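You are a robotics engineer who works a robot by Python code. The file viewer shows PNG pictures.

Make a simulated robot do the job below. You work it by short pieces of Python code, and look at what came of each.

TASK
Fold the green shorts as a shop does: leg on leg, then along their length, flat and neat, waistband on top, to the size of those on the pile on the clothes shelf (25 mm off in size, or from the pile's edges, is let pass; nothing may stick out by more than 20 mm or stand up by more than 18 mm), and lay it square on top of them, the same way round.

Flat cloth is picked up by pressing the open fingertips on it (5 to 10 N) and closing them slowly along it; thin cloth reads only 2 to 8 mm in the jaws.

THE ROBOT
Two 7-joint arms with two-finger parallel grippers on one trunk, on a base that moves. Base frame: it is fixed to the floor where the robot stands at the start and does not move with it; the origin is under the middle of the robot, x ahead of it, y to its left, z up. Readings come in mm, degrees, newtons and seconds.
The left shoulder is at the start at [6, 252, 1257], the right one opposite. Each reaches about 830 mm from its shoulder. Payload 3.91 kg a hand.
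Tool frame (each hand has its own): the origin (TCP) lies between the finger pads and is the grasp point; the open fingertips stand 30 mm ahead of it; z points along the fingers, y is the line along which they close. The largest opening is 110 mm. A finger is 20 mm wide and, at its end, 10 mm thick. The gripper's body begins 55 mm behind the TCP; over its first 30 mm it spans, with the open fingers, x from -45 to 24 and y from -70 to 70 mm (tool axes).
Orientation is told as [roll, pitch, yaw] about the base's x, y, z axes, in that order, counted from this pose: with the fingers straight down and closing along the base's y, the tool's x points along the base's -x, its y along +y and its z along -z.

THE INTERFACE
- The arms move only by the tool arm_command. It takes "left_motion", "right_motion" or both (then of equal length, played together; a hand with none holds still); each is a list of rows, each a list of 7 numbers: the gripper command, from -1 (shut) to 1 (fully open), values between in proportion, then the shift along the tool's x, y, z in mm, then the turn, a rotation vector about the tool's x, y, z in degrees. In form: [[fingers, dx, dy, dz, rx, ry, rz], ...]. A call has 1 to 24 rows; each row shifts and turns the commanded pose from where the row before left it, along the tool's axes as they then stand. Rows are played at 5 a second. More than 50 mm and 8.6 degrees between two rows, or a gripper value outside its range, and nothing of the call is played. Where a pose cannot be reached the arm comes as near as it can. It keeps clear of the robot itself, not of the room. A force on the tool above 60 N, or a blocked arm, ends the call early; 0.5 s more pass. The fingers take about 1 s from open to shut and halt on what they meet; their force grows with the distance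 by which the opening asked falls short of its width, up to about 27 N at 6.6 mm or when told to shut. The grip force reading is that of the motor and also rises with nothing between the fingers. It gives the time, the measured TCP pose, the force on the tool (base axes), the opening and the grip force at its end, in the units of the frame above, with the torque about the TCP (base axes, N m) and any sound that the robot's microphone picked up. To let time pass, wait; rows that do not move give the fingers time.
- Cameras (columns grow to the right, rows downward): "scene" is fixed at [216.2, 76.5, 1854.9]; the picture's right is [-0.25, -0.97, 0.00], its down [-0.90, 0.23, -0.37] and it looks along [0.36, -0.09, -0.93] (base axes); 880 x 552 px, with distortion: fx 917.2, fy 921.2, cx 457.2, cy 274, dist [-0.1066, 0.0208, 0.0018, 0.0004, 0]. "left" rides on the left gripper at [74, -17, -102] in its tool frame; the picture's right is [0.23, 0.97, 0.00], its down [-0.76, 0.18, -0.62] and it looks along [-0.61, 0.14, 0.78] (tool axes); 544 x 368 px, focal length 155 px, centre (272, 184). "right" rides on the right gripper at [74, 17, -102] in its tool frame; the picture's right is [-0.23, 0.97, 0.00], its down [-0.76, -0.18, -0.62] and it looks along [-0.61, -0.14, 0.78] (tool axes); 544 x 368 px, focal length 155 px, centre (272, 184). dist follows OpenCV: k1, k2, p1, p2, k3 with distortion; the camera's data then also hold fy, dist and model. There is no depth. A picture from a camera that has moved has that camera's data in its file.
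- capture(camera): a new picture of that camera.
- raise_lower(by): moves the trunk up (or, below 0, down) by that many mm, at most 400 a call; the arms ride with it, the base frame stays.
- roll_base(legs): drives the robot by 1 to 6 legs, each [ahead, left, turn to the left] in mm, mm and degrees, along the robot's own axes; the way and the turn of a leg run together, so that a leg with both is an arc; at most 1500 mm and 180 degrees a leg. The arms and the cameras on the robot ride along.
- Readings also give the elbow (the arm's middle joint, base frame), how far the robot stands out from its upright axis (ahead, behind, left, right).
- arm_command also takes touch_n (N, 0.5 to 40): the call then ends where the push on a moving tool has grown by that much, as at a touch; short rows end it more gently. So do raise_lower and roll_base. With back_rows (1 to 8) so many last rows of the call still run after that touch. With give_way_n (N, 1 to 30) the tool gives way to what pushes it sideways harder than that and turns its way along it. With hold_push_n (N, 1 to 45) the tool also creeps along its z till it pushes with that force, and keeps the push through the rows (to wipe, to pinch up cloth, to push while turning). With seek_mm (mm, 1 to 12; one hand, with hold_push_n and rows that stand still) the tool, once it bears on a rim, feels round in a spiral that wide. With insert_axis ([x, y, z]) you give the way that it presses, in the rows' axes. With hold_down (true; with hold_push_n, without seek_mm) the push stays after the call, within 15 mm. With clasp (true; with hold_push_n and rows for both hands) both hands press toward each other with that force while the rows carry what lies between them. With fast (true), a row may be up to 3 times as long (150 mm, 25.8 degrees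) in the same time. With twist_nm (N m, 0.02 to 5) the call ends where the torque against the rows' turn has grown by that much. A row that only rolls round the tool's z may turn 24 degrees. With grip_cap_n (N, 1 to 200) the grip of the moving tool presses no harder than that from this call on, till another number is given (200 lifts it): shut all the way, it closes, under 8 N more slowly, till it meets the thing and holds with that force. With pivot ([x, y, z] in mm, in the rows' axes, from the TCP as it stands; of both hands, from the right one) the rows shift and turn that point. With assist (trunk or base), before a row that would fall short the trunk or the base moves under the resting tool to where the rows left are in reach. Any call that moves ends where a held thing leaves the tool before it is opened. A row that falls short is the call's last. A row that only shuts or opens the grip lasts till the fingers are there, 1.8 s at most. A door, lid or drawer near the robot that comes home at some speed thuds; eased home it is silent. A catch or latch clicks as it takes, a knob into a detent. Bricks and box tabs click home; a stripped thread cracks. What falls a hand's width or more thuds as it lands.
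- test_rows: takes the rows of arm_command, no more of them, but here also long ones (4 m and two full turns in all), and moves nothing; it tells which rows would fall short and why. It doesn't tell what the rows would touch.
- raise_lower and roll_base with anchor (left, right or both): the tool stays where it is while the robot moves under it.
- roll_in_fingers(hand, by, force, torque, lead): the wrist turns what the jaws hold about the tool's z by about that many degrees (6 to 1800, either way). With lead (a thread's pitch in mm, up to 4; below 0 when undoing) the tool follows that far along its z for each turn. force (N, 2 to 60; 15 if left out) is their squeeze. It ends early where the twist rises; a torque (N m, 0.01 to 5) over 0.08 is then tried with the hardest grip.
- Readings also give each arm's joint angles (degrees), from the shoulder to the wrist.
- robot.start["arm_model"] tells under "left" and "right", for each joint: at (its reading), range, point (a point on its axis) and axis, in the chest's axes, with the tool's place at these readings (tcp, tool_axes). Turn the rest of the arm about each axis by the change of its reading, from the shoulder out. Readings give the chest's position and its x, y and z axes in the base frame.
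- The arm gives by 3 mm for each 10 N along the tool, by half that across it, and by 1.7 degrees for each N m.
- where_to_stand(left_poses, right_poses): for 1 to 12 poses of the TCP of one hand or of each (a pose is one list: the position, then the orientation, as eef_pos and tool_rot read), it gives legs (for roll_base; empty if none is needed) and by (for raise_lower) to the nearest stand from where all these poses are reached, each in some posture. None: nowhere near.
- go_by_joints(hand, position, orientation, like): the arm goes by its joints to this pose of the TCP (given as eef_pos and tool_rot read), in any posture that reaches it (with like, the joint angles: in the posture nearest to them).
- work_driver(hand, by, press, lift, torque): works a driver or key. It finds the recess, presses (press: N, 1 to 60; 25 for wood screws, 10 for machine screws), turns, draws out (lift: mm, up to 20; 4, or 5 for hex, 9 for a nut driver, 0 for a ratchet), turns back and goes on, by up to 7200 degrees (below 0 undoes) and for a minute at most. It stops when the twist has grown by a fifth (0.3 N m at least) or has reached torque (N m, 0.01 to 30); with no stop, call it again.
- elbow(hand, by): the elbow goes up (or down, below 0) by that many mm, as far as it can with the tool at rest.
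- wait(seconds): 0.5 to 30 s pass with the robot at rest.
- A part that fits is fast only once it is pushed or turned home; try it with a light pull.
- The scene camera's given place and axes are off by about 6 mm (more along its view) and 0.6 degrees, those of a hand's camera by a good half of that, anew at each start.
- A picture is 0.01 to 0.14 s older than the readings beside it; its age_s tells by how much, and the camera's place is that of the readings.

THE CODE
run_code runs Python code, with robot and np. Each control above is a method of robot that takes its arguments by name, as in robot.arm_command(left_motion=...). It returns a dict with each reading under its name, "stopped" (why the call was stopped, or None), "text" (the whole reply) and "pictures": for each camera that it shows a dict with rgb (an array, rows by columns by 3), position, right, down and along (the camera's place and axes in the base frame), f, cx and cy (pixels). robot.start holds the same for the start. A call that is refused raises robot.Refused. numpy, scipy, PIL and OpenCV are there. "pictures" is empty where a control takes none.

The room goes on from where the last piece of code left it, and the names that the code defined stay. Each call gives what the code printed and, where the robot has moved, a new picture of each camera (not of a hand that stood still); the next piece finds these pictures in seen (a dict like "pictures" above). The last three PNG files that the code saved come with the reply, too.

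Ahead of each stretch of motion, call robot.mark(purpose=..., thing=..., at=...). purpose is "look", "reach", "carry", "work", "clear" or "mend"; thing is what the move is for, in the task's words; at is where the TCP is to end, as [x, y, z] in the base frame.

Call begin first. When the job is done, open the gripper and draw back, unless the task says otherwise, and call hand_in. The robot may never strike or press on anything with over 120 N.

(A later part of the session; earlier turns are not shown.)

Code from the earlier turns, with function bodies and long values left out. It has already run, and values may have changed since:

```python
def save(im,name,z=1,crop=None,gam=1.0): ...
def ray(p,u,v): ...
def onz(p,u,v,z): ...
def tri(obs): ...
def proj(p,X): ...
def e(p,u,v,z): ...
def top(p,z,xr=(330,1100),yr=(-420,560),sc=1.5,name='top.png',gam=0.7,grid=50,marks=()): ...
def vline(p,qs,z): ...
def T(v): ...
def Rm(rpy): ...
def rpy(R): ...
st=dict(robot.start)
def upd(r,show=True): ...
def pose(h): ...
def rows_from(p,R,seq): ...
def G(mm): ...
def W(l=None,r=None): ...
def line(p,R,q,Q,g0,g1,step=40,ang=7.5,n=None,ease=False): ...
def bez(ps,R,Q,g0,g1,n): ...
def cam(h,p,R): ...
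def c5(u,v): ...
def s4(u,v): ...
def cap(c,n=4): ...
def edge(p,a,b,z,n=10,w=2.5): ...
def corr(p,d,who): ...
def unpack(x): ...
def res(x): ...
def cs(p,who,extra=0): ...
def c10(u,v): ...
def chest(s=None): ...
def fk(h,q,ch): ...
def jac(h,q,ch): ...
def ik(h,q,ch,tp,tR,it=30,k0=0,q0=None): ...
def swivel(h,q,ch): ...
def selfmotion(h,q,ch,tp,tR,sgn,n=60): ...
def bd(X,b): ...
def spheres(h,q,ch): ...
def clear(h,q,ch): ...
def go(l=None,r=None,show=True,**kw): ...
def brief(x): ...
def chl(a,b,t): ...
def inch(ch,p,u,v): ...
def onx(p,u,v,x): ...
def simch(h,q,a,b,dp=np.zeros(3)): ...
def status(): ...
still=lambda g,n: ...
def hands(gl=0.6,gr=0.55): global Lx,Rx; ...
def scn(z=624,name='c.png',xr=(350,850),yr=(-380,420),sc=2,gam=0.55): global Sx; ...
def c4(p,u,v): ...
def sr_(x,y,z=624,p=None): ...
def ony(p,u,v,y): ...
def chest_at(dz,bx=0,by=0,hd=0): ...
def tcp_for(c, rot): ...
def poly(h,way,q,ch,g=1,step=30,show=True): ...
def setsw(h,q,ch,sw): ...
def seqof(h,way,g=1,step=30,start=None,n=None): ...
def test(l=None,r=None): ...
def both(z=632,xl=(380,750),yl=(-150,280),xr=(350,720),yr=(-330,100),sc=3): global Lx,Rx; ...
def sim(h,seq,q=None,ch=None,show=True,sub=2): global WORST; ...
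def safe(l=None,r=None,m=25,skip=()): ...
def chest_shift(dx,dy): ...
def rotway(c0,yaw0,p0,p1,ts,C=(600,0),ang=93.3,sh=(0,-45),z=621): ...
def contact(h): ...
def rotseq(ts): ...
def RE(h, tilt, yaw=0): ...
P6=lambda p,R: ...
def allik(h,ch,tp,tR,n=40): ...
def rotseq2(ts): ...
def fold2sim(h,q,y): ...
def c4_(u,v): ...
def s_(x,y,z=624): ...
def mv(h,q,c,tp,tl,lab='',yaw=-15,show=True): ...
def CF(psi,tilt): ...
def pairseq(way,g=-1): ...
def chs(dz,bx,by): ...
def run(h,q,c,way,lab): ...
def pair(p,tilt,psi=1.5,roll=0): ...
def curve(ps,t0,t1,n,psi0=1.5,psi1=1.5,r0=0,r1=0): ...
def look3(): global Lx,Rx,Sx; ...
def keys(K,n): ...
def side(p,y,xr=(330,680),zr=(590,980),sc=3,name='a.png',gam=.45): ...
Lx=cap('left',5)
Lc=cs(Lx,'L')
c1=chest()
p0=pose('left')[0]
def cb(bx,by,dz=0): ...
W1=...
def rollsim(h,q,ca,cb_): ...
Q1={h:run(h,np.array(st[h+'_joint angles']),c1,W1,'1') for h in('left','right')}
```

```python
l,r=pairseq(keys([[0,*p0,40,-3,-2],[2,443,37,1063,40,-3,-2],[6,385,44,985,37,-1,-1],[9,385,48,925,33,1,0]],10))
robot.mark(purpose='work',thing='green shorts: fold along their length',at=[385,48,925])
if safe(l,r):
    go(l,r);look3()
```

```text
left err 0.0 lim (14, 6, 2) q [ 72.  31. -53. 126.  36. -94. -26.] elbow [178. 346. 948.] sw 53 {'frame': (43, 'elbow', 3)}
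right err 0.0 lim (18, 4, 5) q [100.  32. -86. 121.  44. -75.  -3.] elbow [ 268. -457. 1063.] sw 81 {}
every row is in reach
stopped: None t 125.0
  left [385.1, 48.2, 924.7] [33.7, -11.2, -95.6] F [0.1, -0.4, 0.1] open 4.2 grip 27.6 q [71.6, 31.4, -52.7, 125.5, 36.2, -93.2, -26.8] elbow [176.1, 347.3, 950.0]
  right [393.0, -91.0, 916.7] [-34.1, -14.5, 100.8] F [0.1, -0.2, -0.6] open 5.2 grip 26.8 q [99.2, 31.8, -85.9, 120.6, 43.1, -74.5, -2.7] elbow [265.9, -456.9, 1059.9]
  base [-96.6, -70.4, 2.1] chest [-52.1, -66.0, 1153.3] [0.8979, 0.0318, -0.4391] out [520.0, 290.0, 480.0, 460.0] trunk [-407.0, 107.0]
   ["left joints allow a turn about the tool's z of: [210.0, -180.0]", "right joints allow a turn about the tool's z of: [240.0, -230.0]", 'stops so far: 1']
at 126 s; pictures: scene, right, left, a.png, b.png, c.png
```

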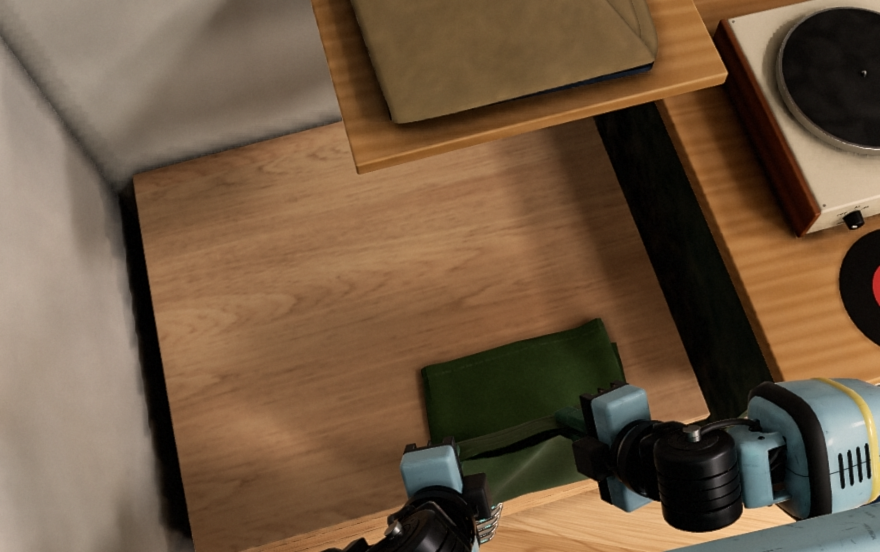

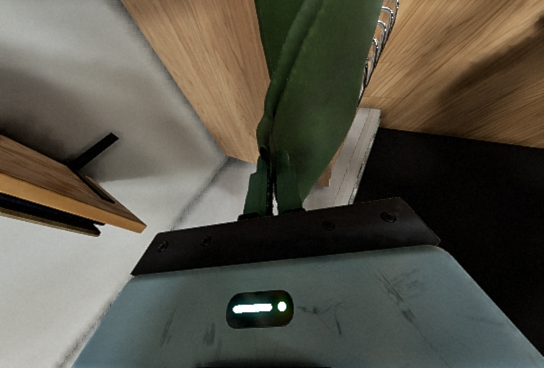

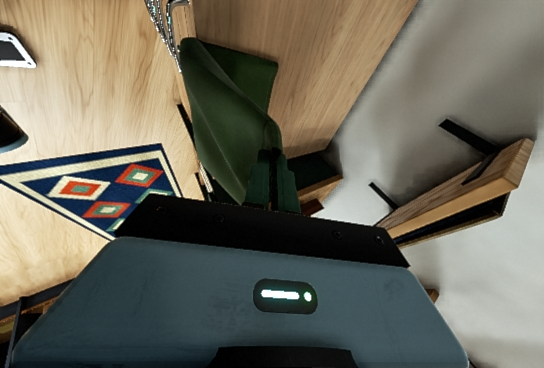

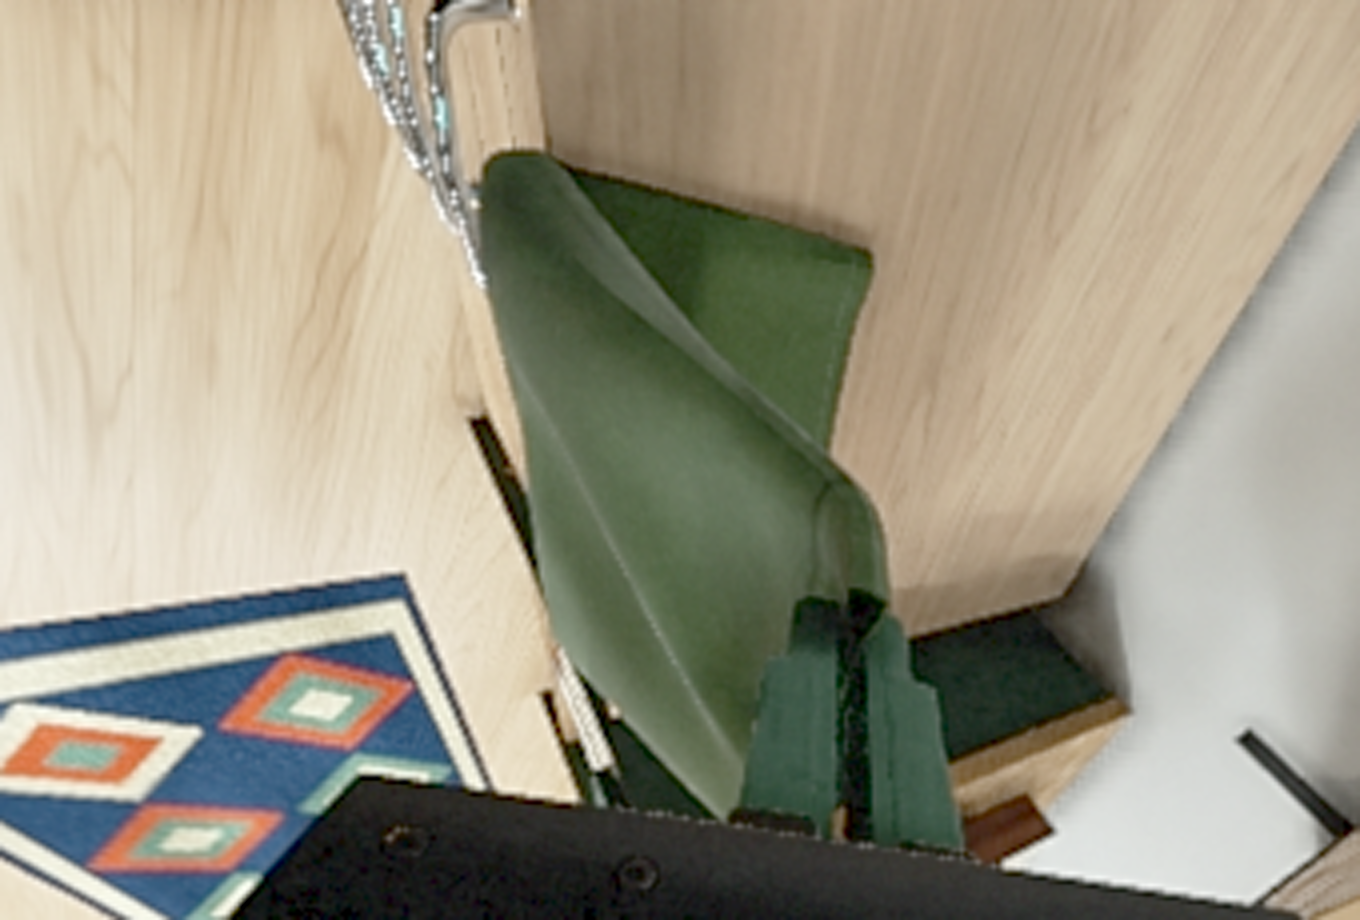

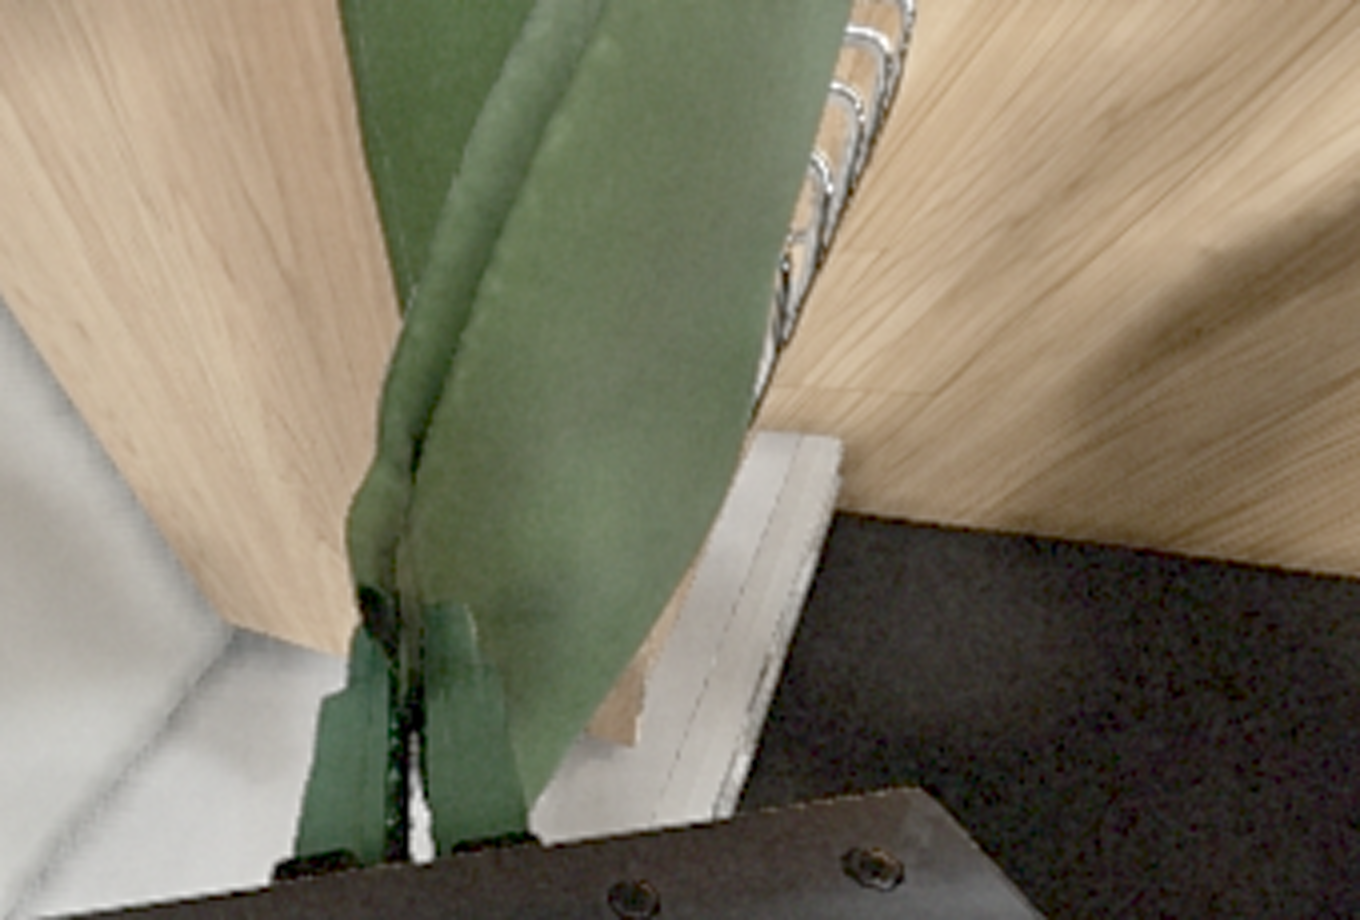

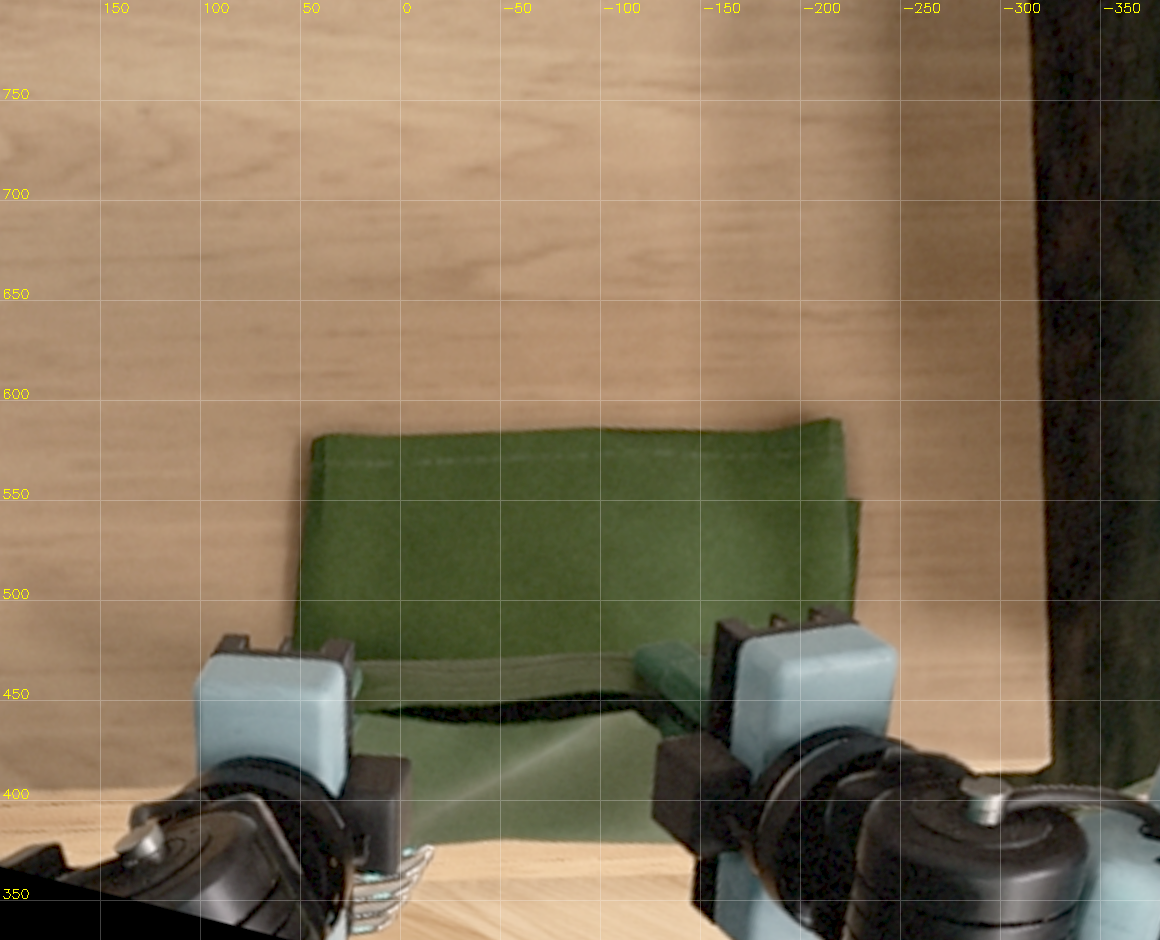

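```python
p0=pose('left')[0]
l,r=pairseq(keys([[0,*p0,33,1,0],[4,478,52,872,25,2,0],[9,560,55,798,18,2.3,0]],9))
robot.mark(purpose='work',thing='green shorts: fold along their length',at=[560,55,798])
if safe(l,r):
    go(l,r);look3();status()
    c1=chest()
    for bx,by,dz in((5,-68,-240),(10,-72,-240)):
      print(bx,by,dz)
      for h in('left','right'):
        q=np.array(st[h+'_joint angles']);c2=cb(bx,by);q=rollsim(h,q,c1,c2)
        c3=chs(dz,bx,by);q=rollsim(h,q,c2,c3);c2=c3
        q=run(h,q,c2,curve([[560,55,798],[598,57,750],[610,58,678]],18,-12,10,2,2),'end')
```

```text
left err 0.0 lim (24, 6, 0) q [ 81.  13. -54.  63.  47. -73. -55.] elbow [234. 250. 969.] sw 50 {'frame': (65, 'elbow', 1)}
right err 0.0 lim (30, 4, 0) q [ 95.  11. -84.  54.  73. -55. -50.] elbow [ 287. -338. 1028.] sw 79 {}
every row is in reach
stopped: None t 127.9
  left [558.7, 55.1, 798.4] [18.3, -12.3, -91.0] F [0.3, -2.5, -0.3] open 4.2 grip 27.0 q [80.7, 13.5, -53.3, 63.5, 47.2, -73.1, -54.4] elbow [234.1, 251.1, 968.1]
  right [568.9, -84.3, 788.1] [-18.3, -16.0, 98.0] F [0.0, 1.3, 0.5] open 5.2 grip 27.4 q [94.8, 10.5, -83.5, 53.8, 72.5, -55.5, -50.0] elbow [287.0, -338.0, 1026.0]
  base [-96.6, -70.4, 2.1] chest [-51.7, -66.0, 1152.7] [0.8974, 0.0318, -0.44] out [710.0, 290.0, 390.0, 360.0] trunk [-407.0, 107.0]
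   ["left joints allow a turn about the tool's z of: [120.0, -260.0]", "right joints allow a turn about the tool's z of: [230.0, -120.0]", 'stops so far: 1']
left sw 50 [(108, 'frame', 'elbow'), (133, 'shelf', 'body'), (138, 'lwall', 'fore')]
right sw 78 [(126, 'shelf', 'wrist'), (147, 'pile', 'wrist'), (159, 'cab', 'fore')]
5 -68 -240
    roll worst (37, 'frame', 'elbow') [ 70.  24. -54.  94.  43. -81. -40.] er 0.0
    roll worst (32, 'frame', 'elbow') [  87.   24.  -46.  107.   51. -100.  -34.] er 0.0
   end left err 0.0 lim (15, 6, 0) q [ 92.  10. -49.  57.  62. -99. -54.] elbow [370. 236. 845.] sw 46 {'frame': (41, 'elbow', 0), 'lwall': (49, 'elbow', 0)}
    roll worst (126, 'shelf', 'wrist') [ 92.  23. -88.  87.  60. -59. -26.] er 0.0
    roll worst (69, 'cab', 'elbow') [110.  27. -79. 101.  67. -75. -20.] er 0.0
   end right err 0.0 lim (31, 2, 9) q [104.   8. -78.  50.  90. -81. -50.] elbow [ 414. -324.  893.] sw 73 {'cab': (35, 'elbow', 8)}
10 -72 -240
    roll worst (36, 'frame', 'elbow') [ 69.  25. -54.  95.  43. -81. -39.] er 0.0
    roll worst (31, 'frame', 'elbow') [  87.   25.  -46.  108.   51. -101.  -33.] er 0.0
   end left err 0.0 lim (15, 6, 0) q [  92.   12.  -49.   60.   62. -100.  -53.] elbow [371. 239. 841.] sw 46 {'frame': (40, 'elbow', 0), 'lwall': (48, 'elbow', 0)}
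    roll worst (126, 'shelf', 'wrist') [ 92.  23. -88.  88.  59. -59. -24.] er 0.0
    roll worst (68, 'cab', 'elbow') [110.  26. -79. 102.  66. -75. -19.] er 0.0
   end right err 0.0 lim (32, 2, 9) q [104.   9. -78.  52.  89. -81. -49.] elbow [ 419. -330.  892.] sw 73 {'cab': (33, 'elbow', 8), 'player': (66, 'fore', 0)}
at 128 s; pictures: scene, right, left, a.png, b.png, c.png
```

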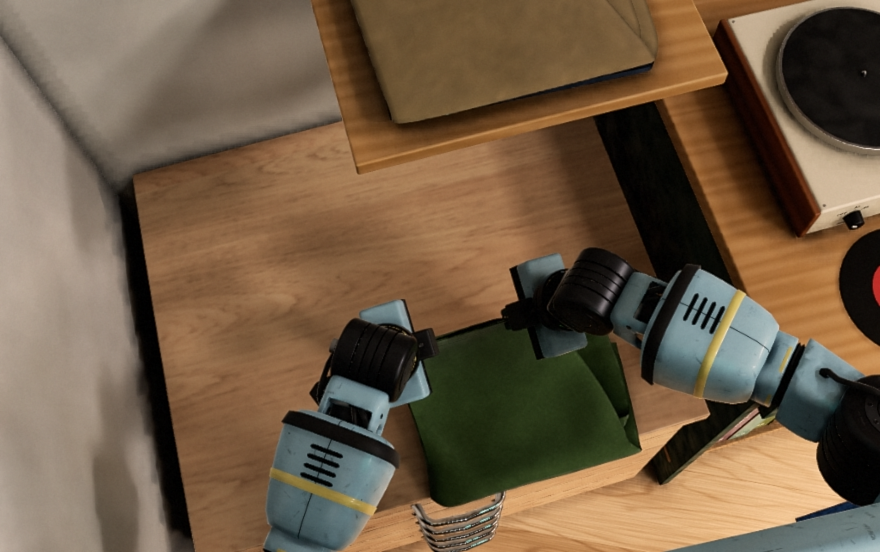

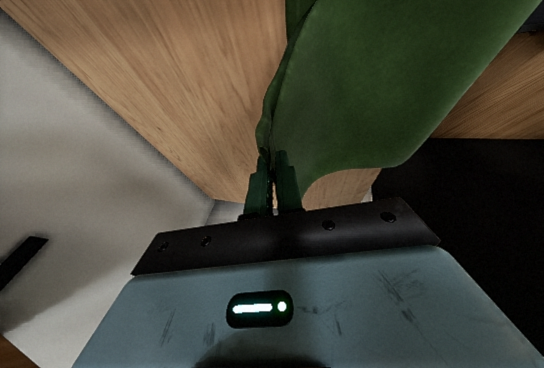

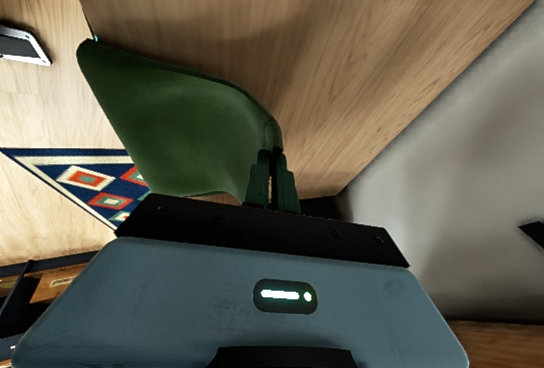

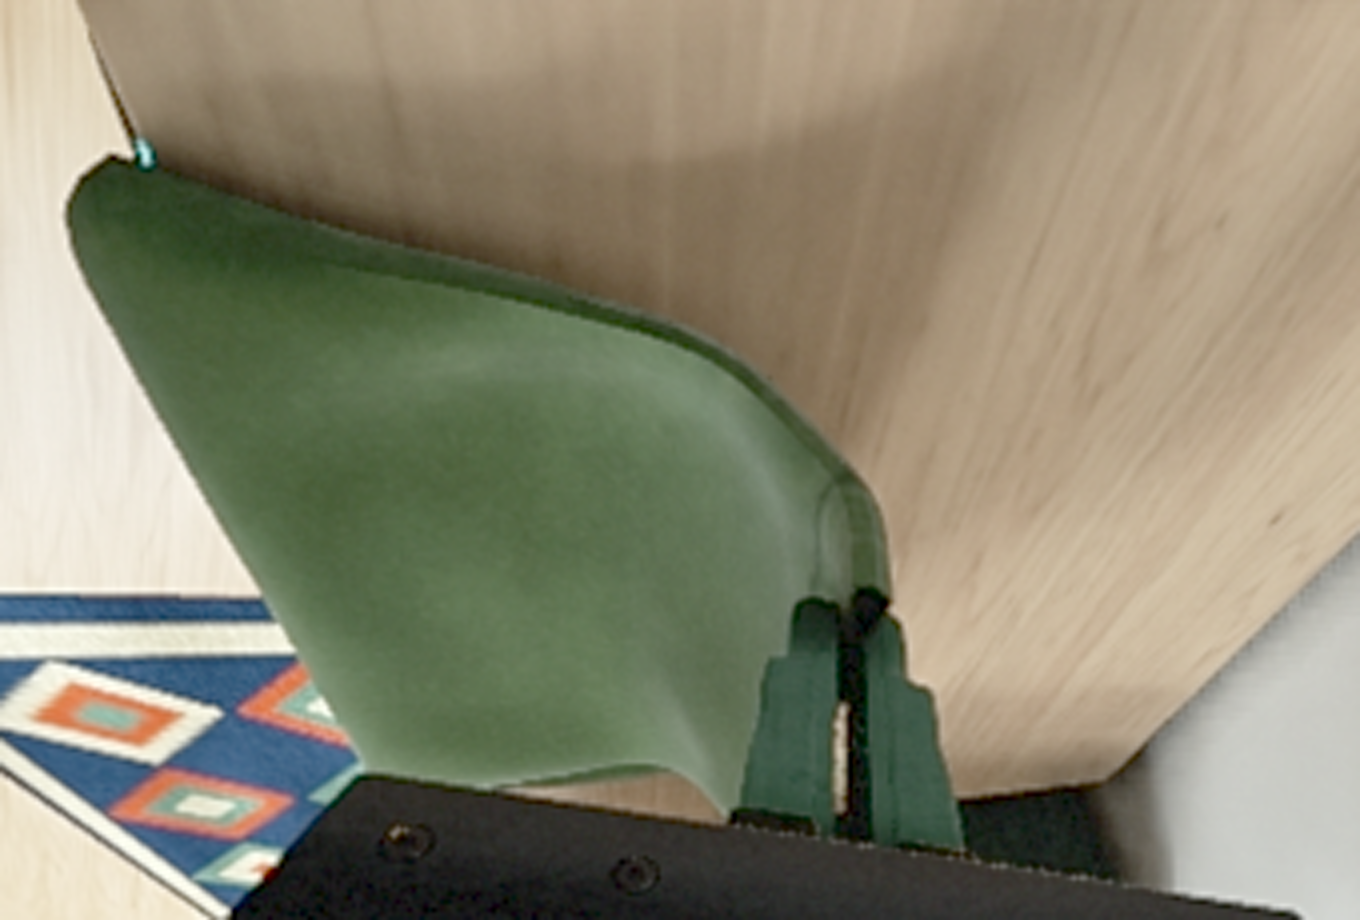

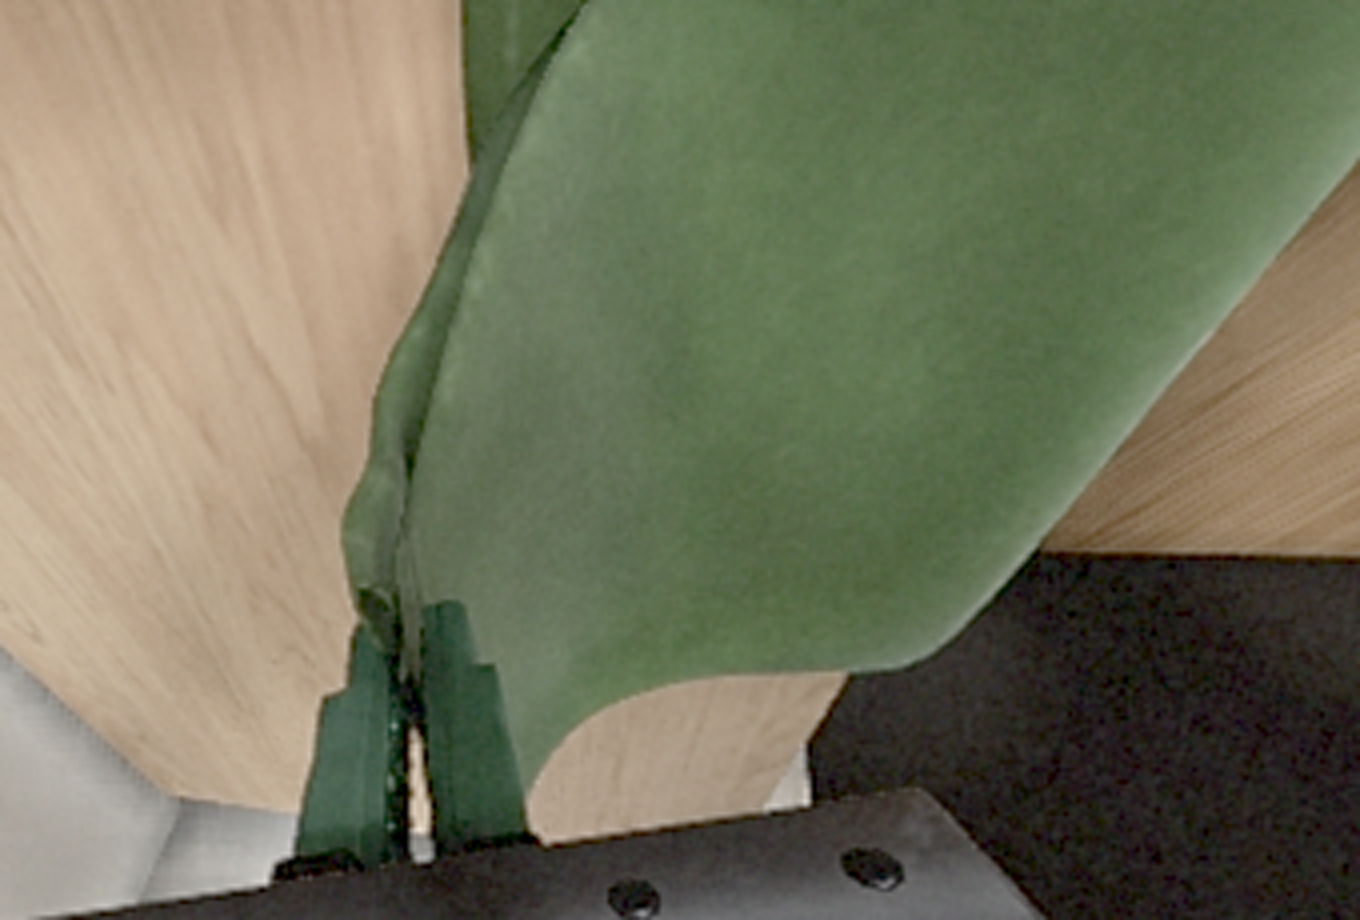

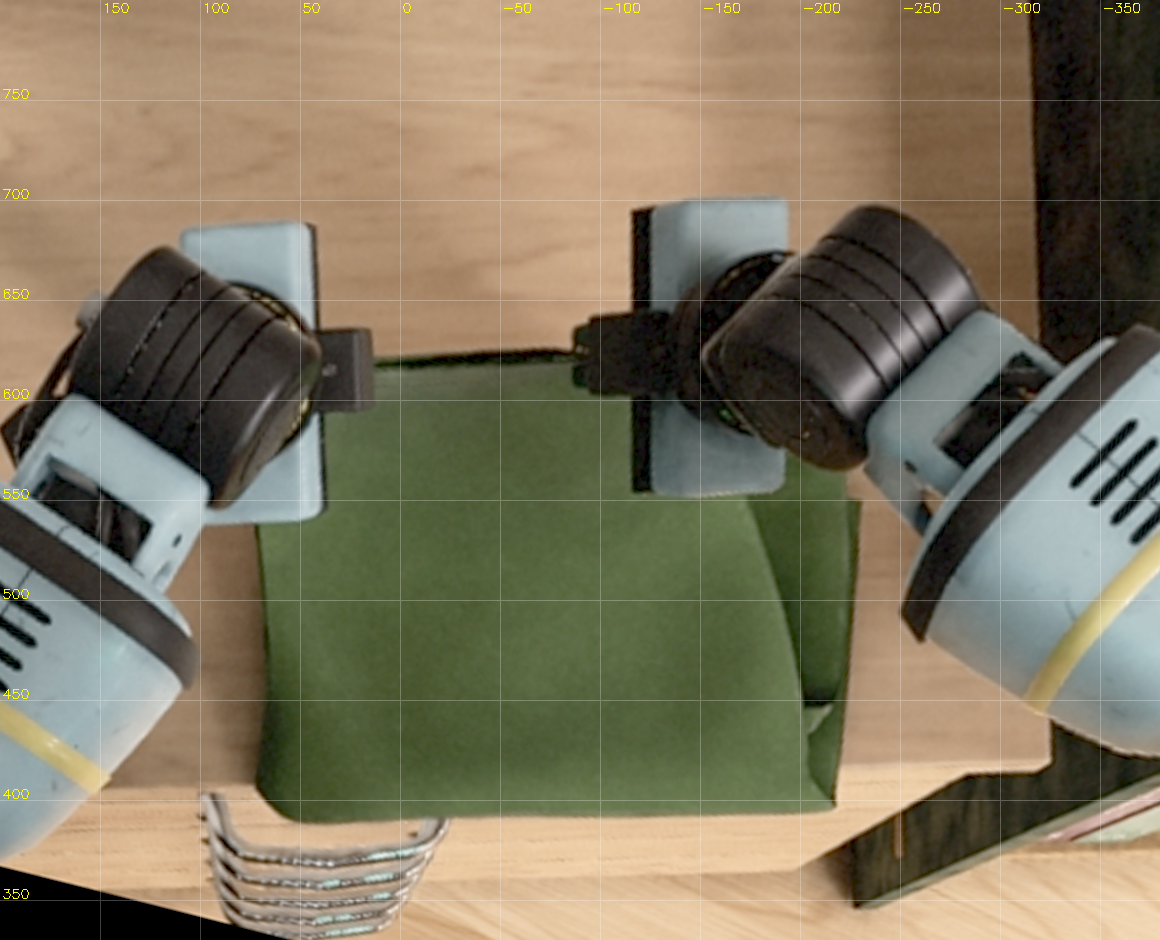

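```python
for dz in(-240,-290,-340):
  for tl in (8,0,-8):
    print(dz,tl)
    for h in('left','right'):
        q=np.array(st[h+'_joint angles']);c3=chs(dz,-96.6,-70.4)
        T=fk(h,q,c1)[:2]
        for t in np.linspace(0,1,10): q,er=ik(h,q,chl(c1,c3,t),*T)
        q=run(h,q,c3,curve([[560,55,798],[598,57,750],[608,58,678]],18,tl,10,2,2),'end')
```

```text
-240 8
   end left err 0.0 lim (25, 6, 0) q [ 99.   4. -49.  39.  53. -78. -66.] elbow [289. 197. 880.] sw 46 {}
   end right err 0.0 lim (17, 4, 9) q [108.  -5. -76.  19.  83. -66. -71.] elbow [ 313. -248.  918.] sw 72 {}
-240 0
   end left err 5.9 lim (0, 4, 9) q [111.  -9. -48.   2.  58. -76. -82.] elbow [304. 123. 949.] sw -134 {}
   end right err 25.0 lim (11, 4, 7) q [109.  -8. -75.  13.  86. -73. -74.] elbow [ 311. -234.  923.] sw 71 {}
-240 -8
   end left err 32.7 lim (5, 4, 7) q [110.  -7. -49.   7.  58. -85. -78.] elbow [304. 134. 941.] sw -133 {}
   end right err 46.3 lim (4, 4, 6) q [110. -11. -74.   6.  88. -81. -76.] elbow [ 308. -217.  931.] sw -110 {}
-290 8
   end left err 0.0 lim (18, 6, 0) q [102.   8. -48.  52.  53. -86. -60.] elbow [299. 222. 831.] sw 46 {}
   end right err 0.0 lim (28, 2, 9) q [113.   5. -76.  42.  81. -71. -58.] elbow [ 334. -305.  876.] sw 73 {'cab': (37, 'fore', 8)}
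-290 0
   end left err 0.0 lim (18, 6, 0) q [108.   3. -48.  36.  57. -89. -66.] elbow [312. 191. 860.] sw 45 {}
   end right err 0.0 lim (15, 4, 9) q [116.  -6. -74.  17.  86. -77. -70.] elbow [ 330. -242.  896.] sw 72 {'cab': (47, 'elbow', 4)}
-290 -8
   end left err 10.3 lim (17, 6, 0) q [113.  -2. -48.  20.  59. -93. -71.] elbow [319. 161. 890.] sw 46 {}
   end right err 23.2 lim (16, 4, 7) q [115.  -5. -74.  18.  88. -85. -68.] elbow [ 331. -247.  894.] sw 71 {'cab': (51, 'elbow', 3)}
-340 8
   end left err 0.0 lim (12, 6, 0) q [106.  11. -46.  61.  54. -94. -55.] elbow [315. 238. 788.] sw 46 {}
   end right err 0.0 lim (33, 2, 9) q [118.  10. -75.  54.  81. -76. -50.] elbow [ 353. -333.  843.] sw 73 {'cab': (-4, 'elbow', 8)}
-340 0
   end left err 0.0 lim (11, 6, 0) q [110.   7. -46.  49.  58. -98. -59.] elbow [325. 216. 809.] sw 45 {}
   end right err 0.0 lim (27, 2, 9) q [120.   4. -74.  41.  86. -82. -56.] elbow [ 355. -301.  851.] sw 72 {'cab': (8, 'elbow', 5)}
-340 -8
   end left err 0.0 lim (11, 6, 0) q [ 116.    1.  -46.   31.   60. -100.  -65.] elbow [335. 182. 842.] sw 45 {}
   end right err 1.3 lim (10, 4, 9) q [124.  -9. -73.  12.  90. -89. -70.] elbow [ 346. -227.  875.] sw 72 {'cab': (15, 'elbow', 4)}
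at 128 s; pictures: none, as the robot has not moved
```

```python
robot.mark(purpose='work',thing='green shorts: fold along their length',at=[598,58,690])
x=upd(robot.raise_lower(by=-178,anchor='both'),False);brief(x);status()
p0=pose('left')[0]
l,r=pairseq(curve([p0,[590,57,755],[596,58,690]],18,0,8,2.3,2.3))
if safe(l,r):
    go(l,r);look3();status()
```

```text
stopped: None t 131.2
  left [559.9, 55.4, 800.2] [18.4, -12.3, -91.0] F [0.3, -3.0, -0.5] open 4.2 grip 27.1 q [101.1, 17.1, -46.4, 82.7, 52.4, -96.3, -45.1] elbow [286.1, 275.0, 847.1]
  right [568.4, -84.4, 789.8] [-18.4, -15.9, 98.1] F [0.1, 2.2, 0.4] open 5.2 grip 26.9 q [118.7, 19.2, -77.8, 77.0, 75.5, -73.5, -36.8] elbow [331.1, -386.0, 929.6]
  base [-96.6, -70.4, 2.1] chest [-18.3, -64.6, 983.9] [0.7954, 0.0282, -0.6055] out [700.0, 320.0, 410.0, 410.0] trunk [-229.0, 285.0]
   ['stops so far: 1']
left sw 48 [(73, 'frame', 'elbow'), (92, 'lwall', 'elbow'), (131, 'shelf', 'body')]
right sw 78 [(74, 'cab', 'elbow'), (127, 'shelf', 'wrist'), (142, 'player', 'fore')]
left err 0.0 lim (19, 6, 0) q [105.   5. -48.  42.  57. -91. -62.] elbow [304. 204. 863.] sw 46 {}
right err 0.0 lim (22, 2, 7) q [114.  -1. -76.  29.  87. -77. -64.] elbow [ 330. -270.  900.] sw 73 {'cab': (59, 'elbow', 3)}
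every row is in reach
stopped: None t 133.3
  left [594.7, 58.5, 689.0] [-0.3, -12.9, -86.9] F [0.2, -1.8, 0.5] open 4.2 grip 27.1 q [104.3, 4.9, -47.7, 42.2, 56.7, -90.8, -62.4] elbow [303.2, 204.9, 860.0]
  right [601.4, -81.8, 679.0] [0.6, -17.4, 92.9] F [-0.5, 1.0, 1.2] open 5.2 grip 27.0 q [113.1, -1.3, -74.4, 28.0, 85.5, -77.6, -65.2] elbow [328.9, -268.2, 899.0]
  base [-96.6, -70.4, 2.1] chest [-18.5, -64.7, 984.0] [0.7955, 0.0282, -0.6053] out [760.0, 320.0, 340.0, 310.0] trunk [-229.0, 285.0]
   ["left joints allow a turn about the tool's z of: [110.0, -250.0]", "right joints allow a turn about the tool's z of: [230.0, -100.0]", 'stops so far: 1']
left sw 45 [(121, 'table', 'body'), (127, 'shelf', 'wrist'), (143, 'frame', 'elbow')]
right sw 71 [(77, 'cab', 'fore'), (109, 'table', 'body'), (134, 'shelf', 'wrist')]
at 134 s; pictures: scene, right, left, a.png, b.png, c.png
```

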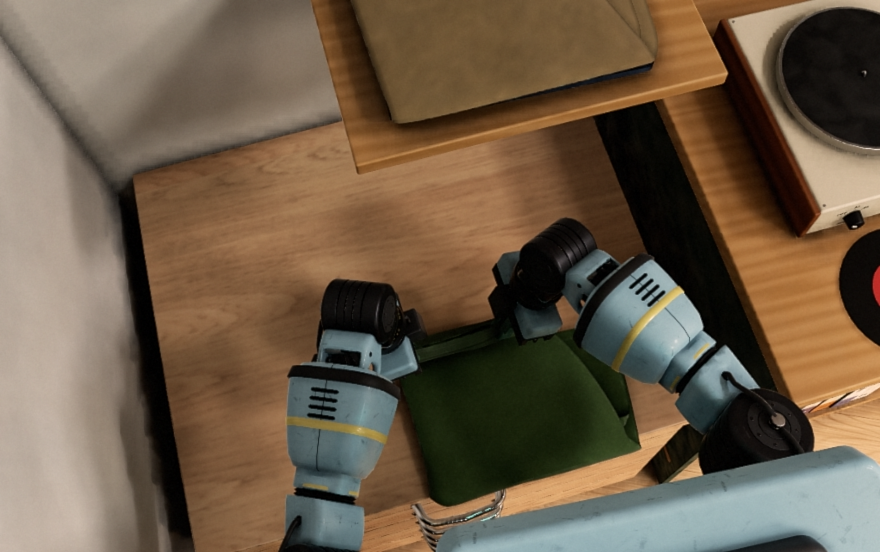

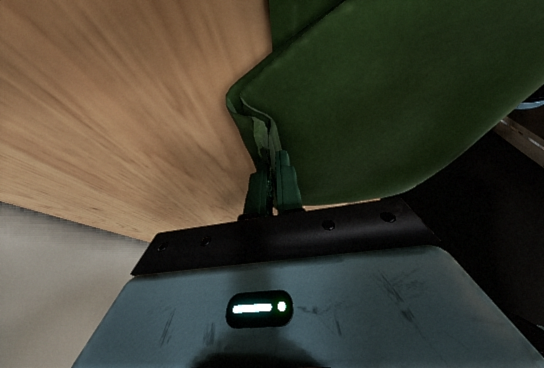

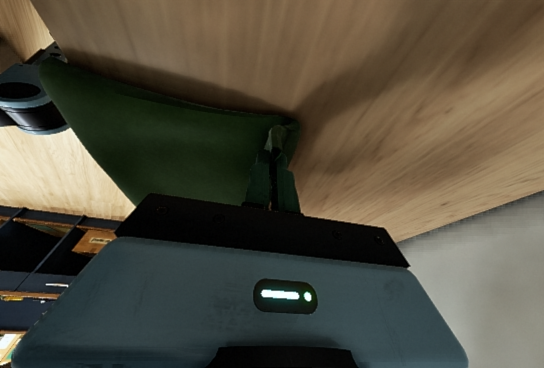

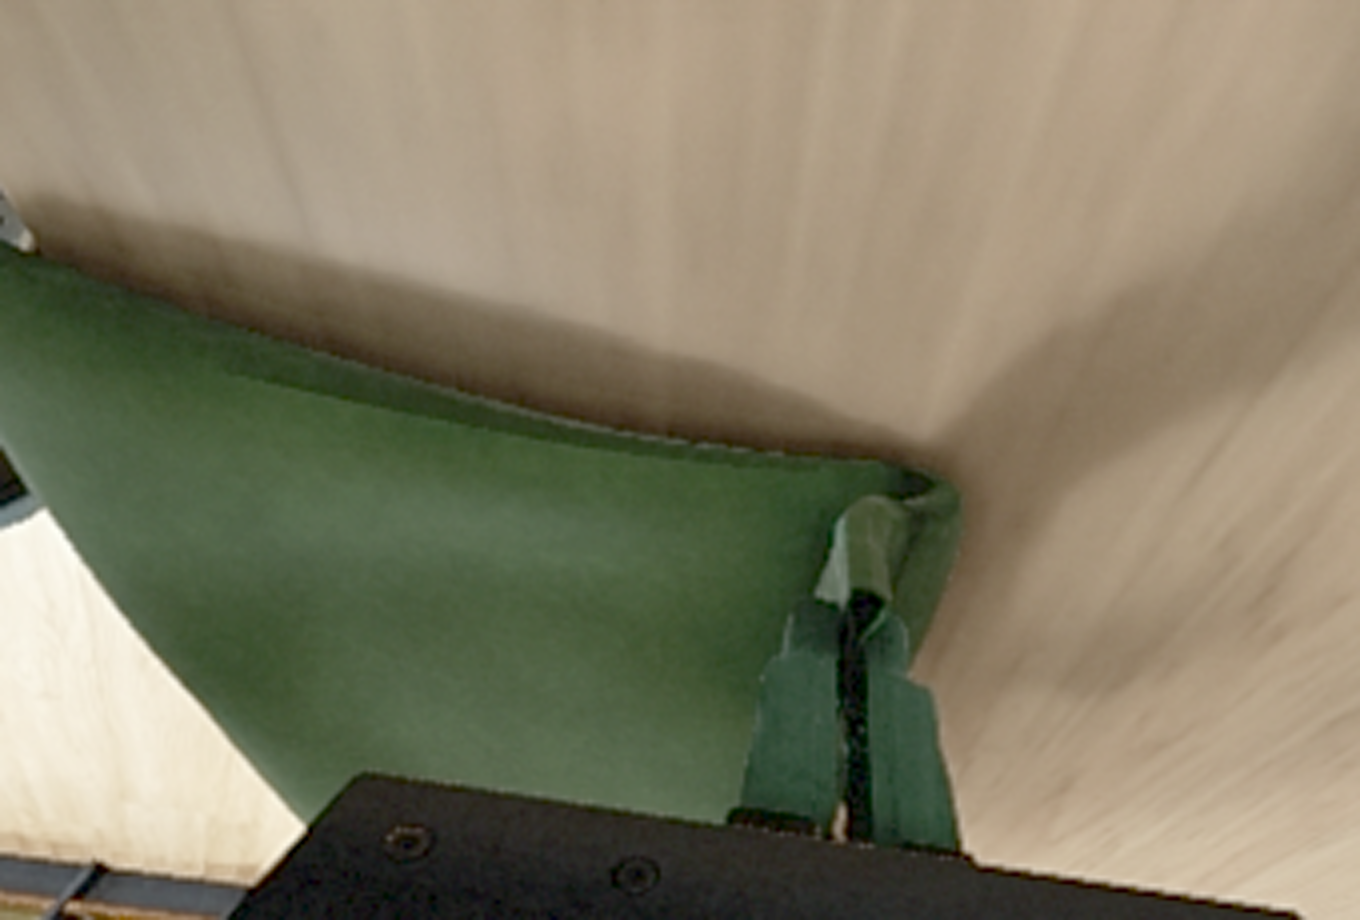

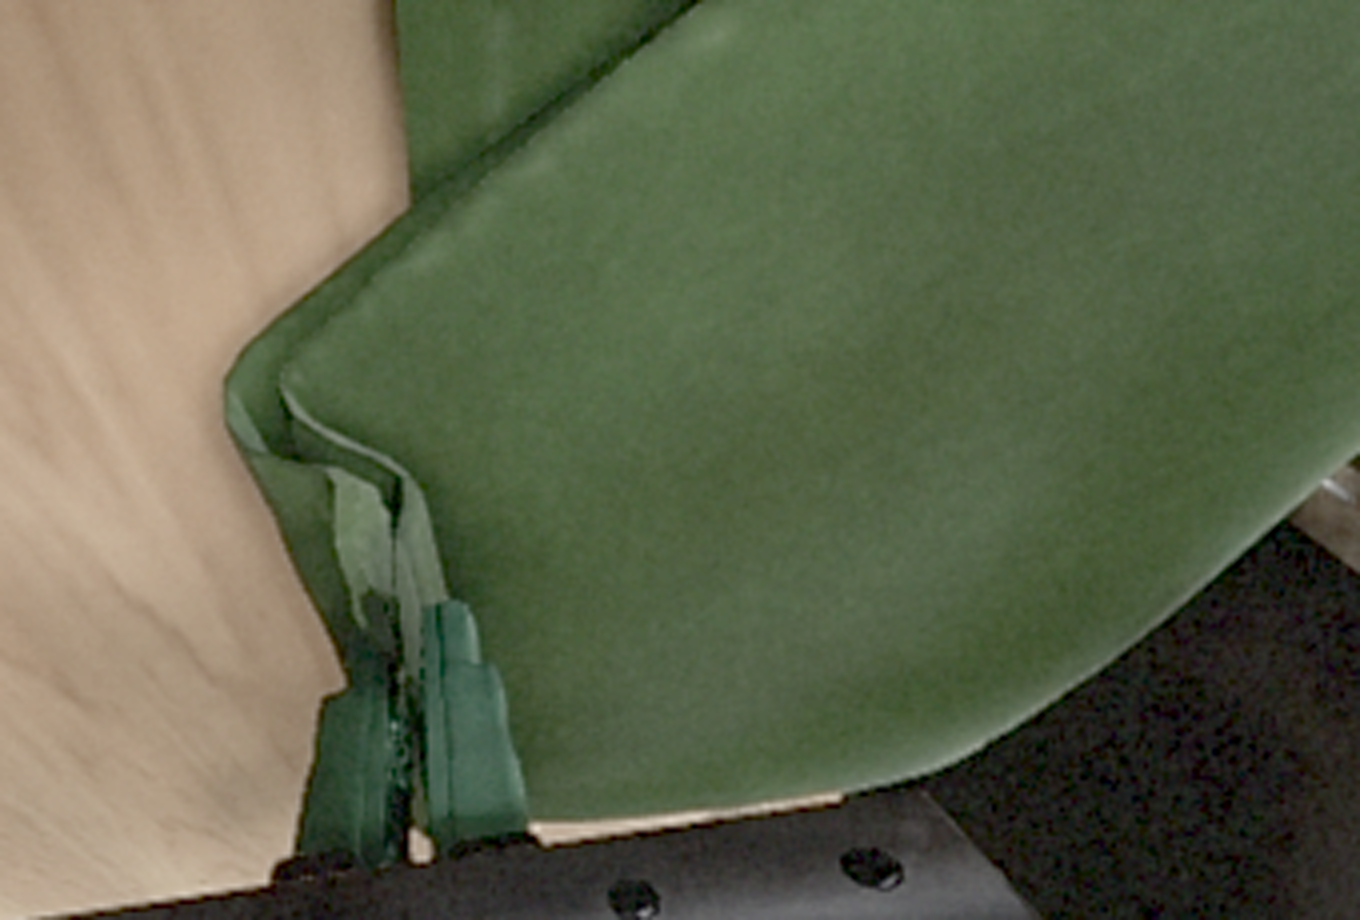

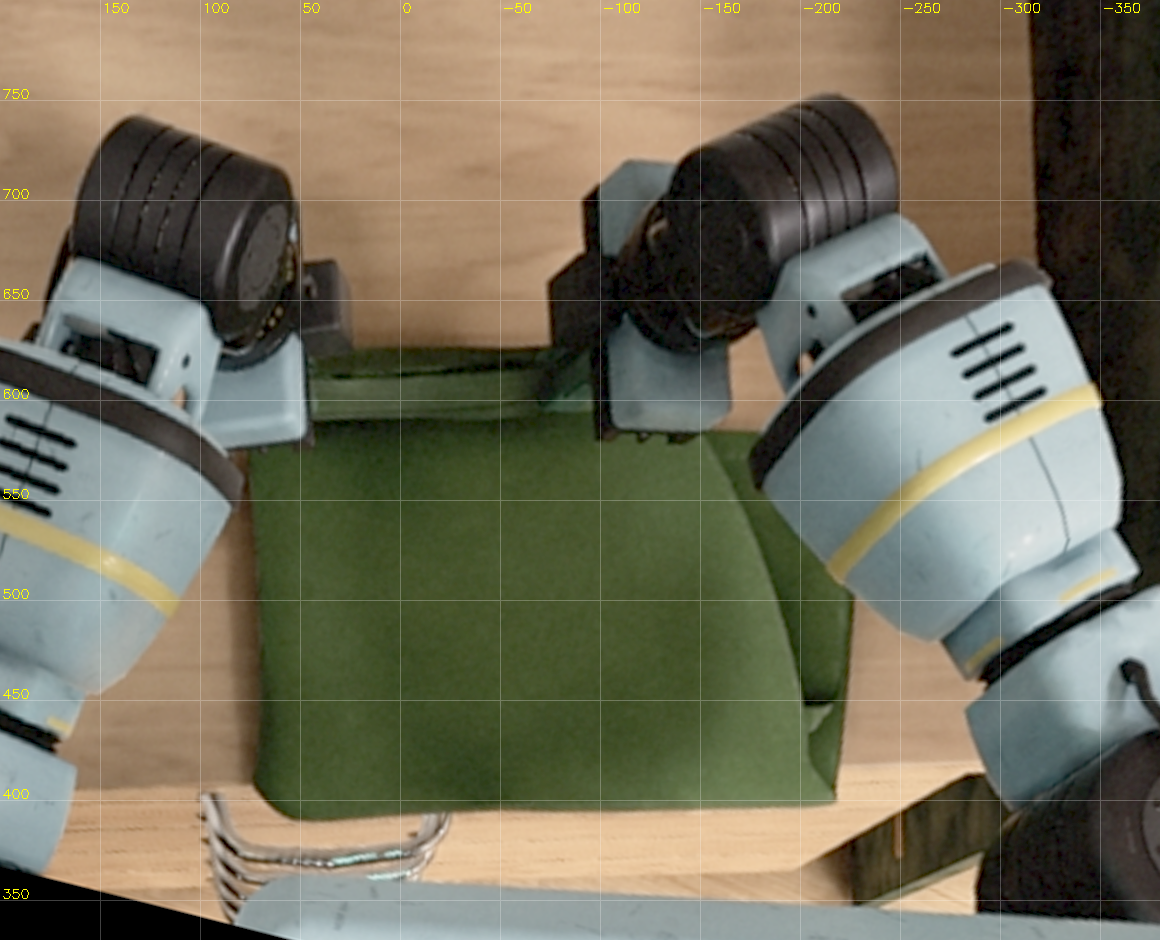

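```python
p0=pose('left')[0];c1=chest()
for end,tl in(((400,50,885),40),((400,50,885),55),((380,50,880),55),((365,50,885),60),((420,50,880),35)):
    print(end,tl)
    l,r=pairseq(keys([[0,*p0,0,2.3,0],[4,556,55,798,18,2.3,0],[8,475,52,868,tl*.7,2,0],[12,*end,tl,1.5,0]],12))
    safe(l,r)
```

```text
(400, 50, 885) 40
left err 0.0 lim (5, 6, 11) q [  96.   26.  -45.  133.   44. -110.  -23.] elbow [258. 327. 832.] sw 51 {'frame': (28, 'elbow', 11), 'lwall': (62, 'elbow', 10)}
right err 0.0 lim (17, 4, 11) q [123.  31. -77. 127.  54. -86.  -2.] elbow [ 312. -451.  958.] sw 82 {'cab': (54, 'elbow', 1)}
every row is in reach
(400, 50, 885) 55
left err 0.0 lim (4, 4, 11) q [  93.   30.  -50.  140.   27. -103.  -24.] elbow [241. 343. 818.] sw 55 {'frame': (21, 'elbow', 11), 'lwall': (61, 'elbow', 9)}
right err 0.0 lim (10, 4, 11) q [121.  31. -81. 134.  35. -87.   1.] elbow [ 310. -452.  945.] sw 83 {'cab': (56, 'elbow', 1)}
every row is in reach
(380, 50, 880) 55
left err 0.0 lim (1, 4, 11) q [  92.   30.  -51.  143.   26. -105.  -22.] elbow [238. 344. 814.] sw 55 {'frame': (22, 'elbow', 10), 'lwall': (62, 'elbow', 8)}
right err 0.0 lim (7, 4, 11) q [121.  30. -82. 137.  34. -90.   3.] elbow [ 312. -448.  943.] sw 83 {'cab': (56, 'elbow', 1)}
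every row is in reach
(365, 50, 885) 60
left err 21.4 lim (0, 4, 11) q [  91.   31.  -54.  144.   20. -106.  -22.] elbow [234. 346. 810.] sw 56 {'frame': (22, 'elbow', 9), 'lwall': (62, 'elbow', 8)}
right err 0.0 lim (3, 4, 11) q [121.  29. -84. 141.  27. -94.   5.] elbow [ 314. -443.  940.] sw 84 {'cab': (56, 'elbow', 1)}
left hand would fall short: row 12 (row 12: joint 4 at its end (1 is at the shoulder); short by 17.0 mm and 2.0 degrees; the last pose is in reach with the trunk moved by 100.0 mm; with assist the robot looks for a place from which the rows are in reach)
(420, 50, 880) 35
left err 0.0 lim (6, 6, 9) q [  97.   25.  -44.  126.   48. -109.  -25.] elbow [262. 321. 834.] sw 50 {'frame': (32, 'elbow', 11), 'lwall': (63, 'elbow', 11)}
right err 0.0 lim (23, 4, 11) q [123.  31. -76. 121.  60. -83.  -6.] elbow [ 312. -450.  957.] sw 81 {'cab': (54, 'fore', 0)}
every row is in reach
at 134 s; pictures: scene
```

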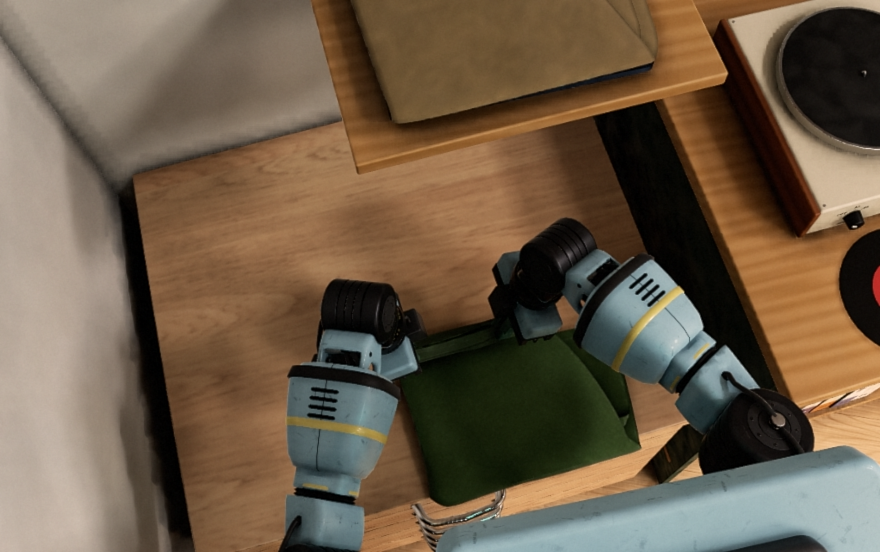

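```python
l,r=pairseq(keys([[0,*p0,0,2.3,0],[4,562,56,790,14,2.3,0],[8,480,52,866,28,2,0],[11,428,50,890,37,1.8,0],[13,407,49,872,38,1.8,0]],13))
robot.mark(purpose='mend',thing='green shorts: move the fold line back',at=[407,49,872])
if safe(l,r):
    go(l,r);look3();status()
```

```text
left err 0.0 lim (6, 6, 11) q [  95.   26.  -45.  131.   44. -109.  -23.] elbow [255. 326. 826.] sw 51 {'frame': (30, 'elbow', 12), 'lwall': (62, 'elbow', 10)}
right err 0.0 lim (19, 4, 12) q [122.  31. -77. 125.  55. -84.  -4.] elbow [ 310. -453.  951.] sw 81 {'cab': (57, 'elbow', 1)}
every row is in reach
stopped: None t 136.8
  left [407.7, 47.7, 871.2] [38.4, -10.3, -95.4] F [0.3, -0.4, 0.1] open 4.2 grip 27.4 q [103.8, 32.2, -55.1, 130.4, 50.0, -101.4, -16.0] elbow [260.0, 353.9, 868.9]
  right [416.7, -89.4, 863.8] [-38.7, -13.2, 102.9] F [0.4, -0.6, 0.0] open 5.2 grip 26.9 q [123.8, 31.4, -79.1, 125.5, 55.5, -82.7, -2.7] elbow [311.0, -453.0, 958.0]
  base [-96.6, -70.4, 2.1] chest [-18.2, -64.7, 983.2] [0.7949, 0.0281, -0.6061] out [540.0, 320.0, 490.0, 470.0] trunk [-229.0, 285.0]
   ["left joints allow a turn about the tool's z of: [170.0, -200.0]", "right joints allow a turn about the tool's z of: [210.0, -190.0]", 'stops so far: 1']
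left sw 62 [(2, 'frame', 'elbow'), (41, 'lwall', 'elbow'), (216, 'table', 'elbow')]
right sw 83 [(109, 'cab', 'elbow'), (176, 'player', 'fore'), (255, 'shelf', 'body')]
at 138 s; pictures: scene, right, left, a.png, b.png, c.png
```

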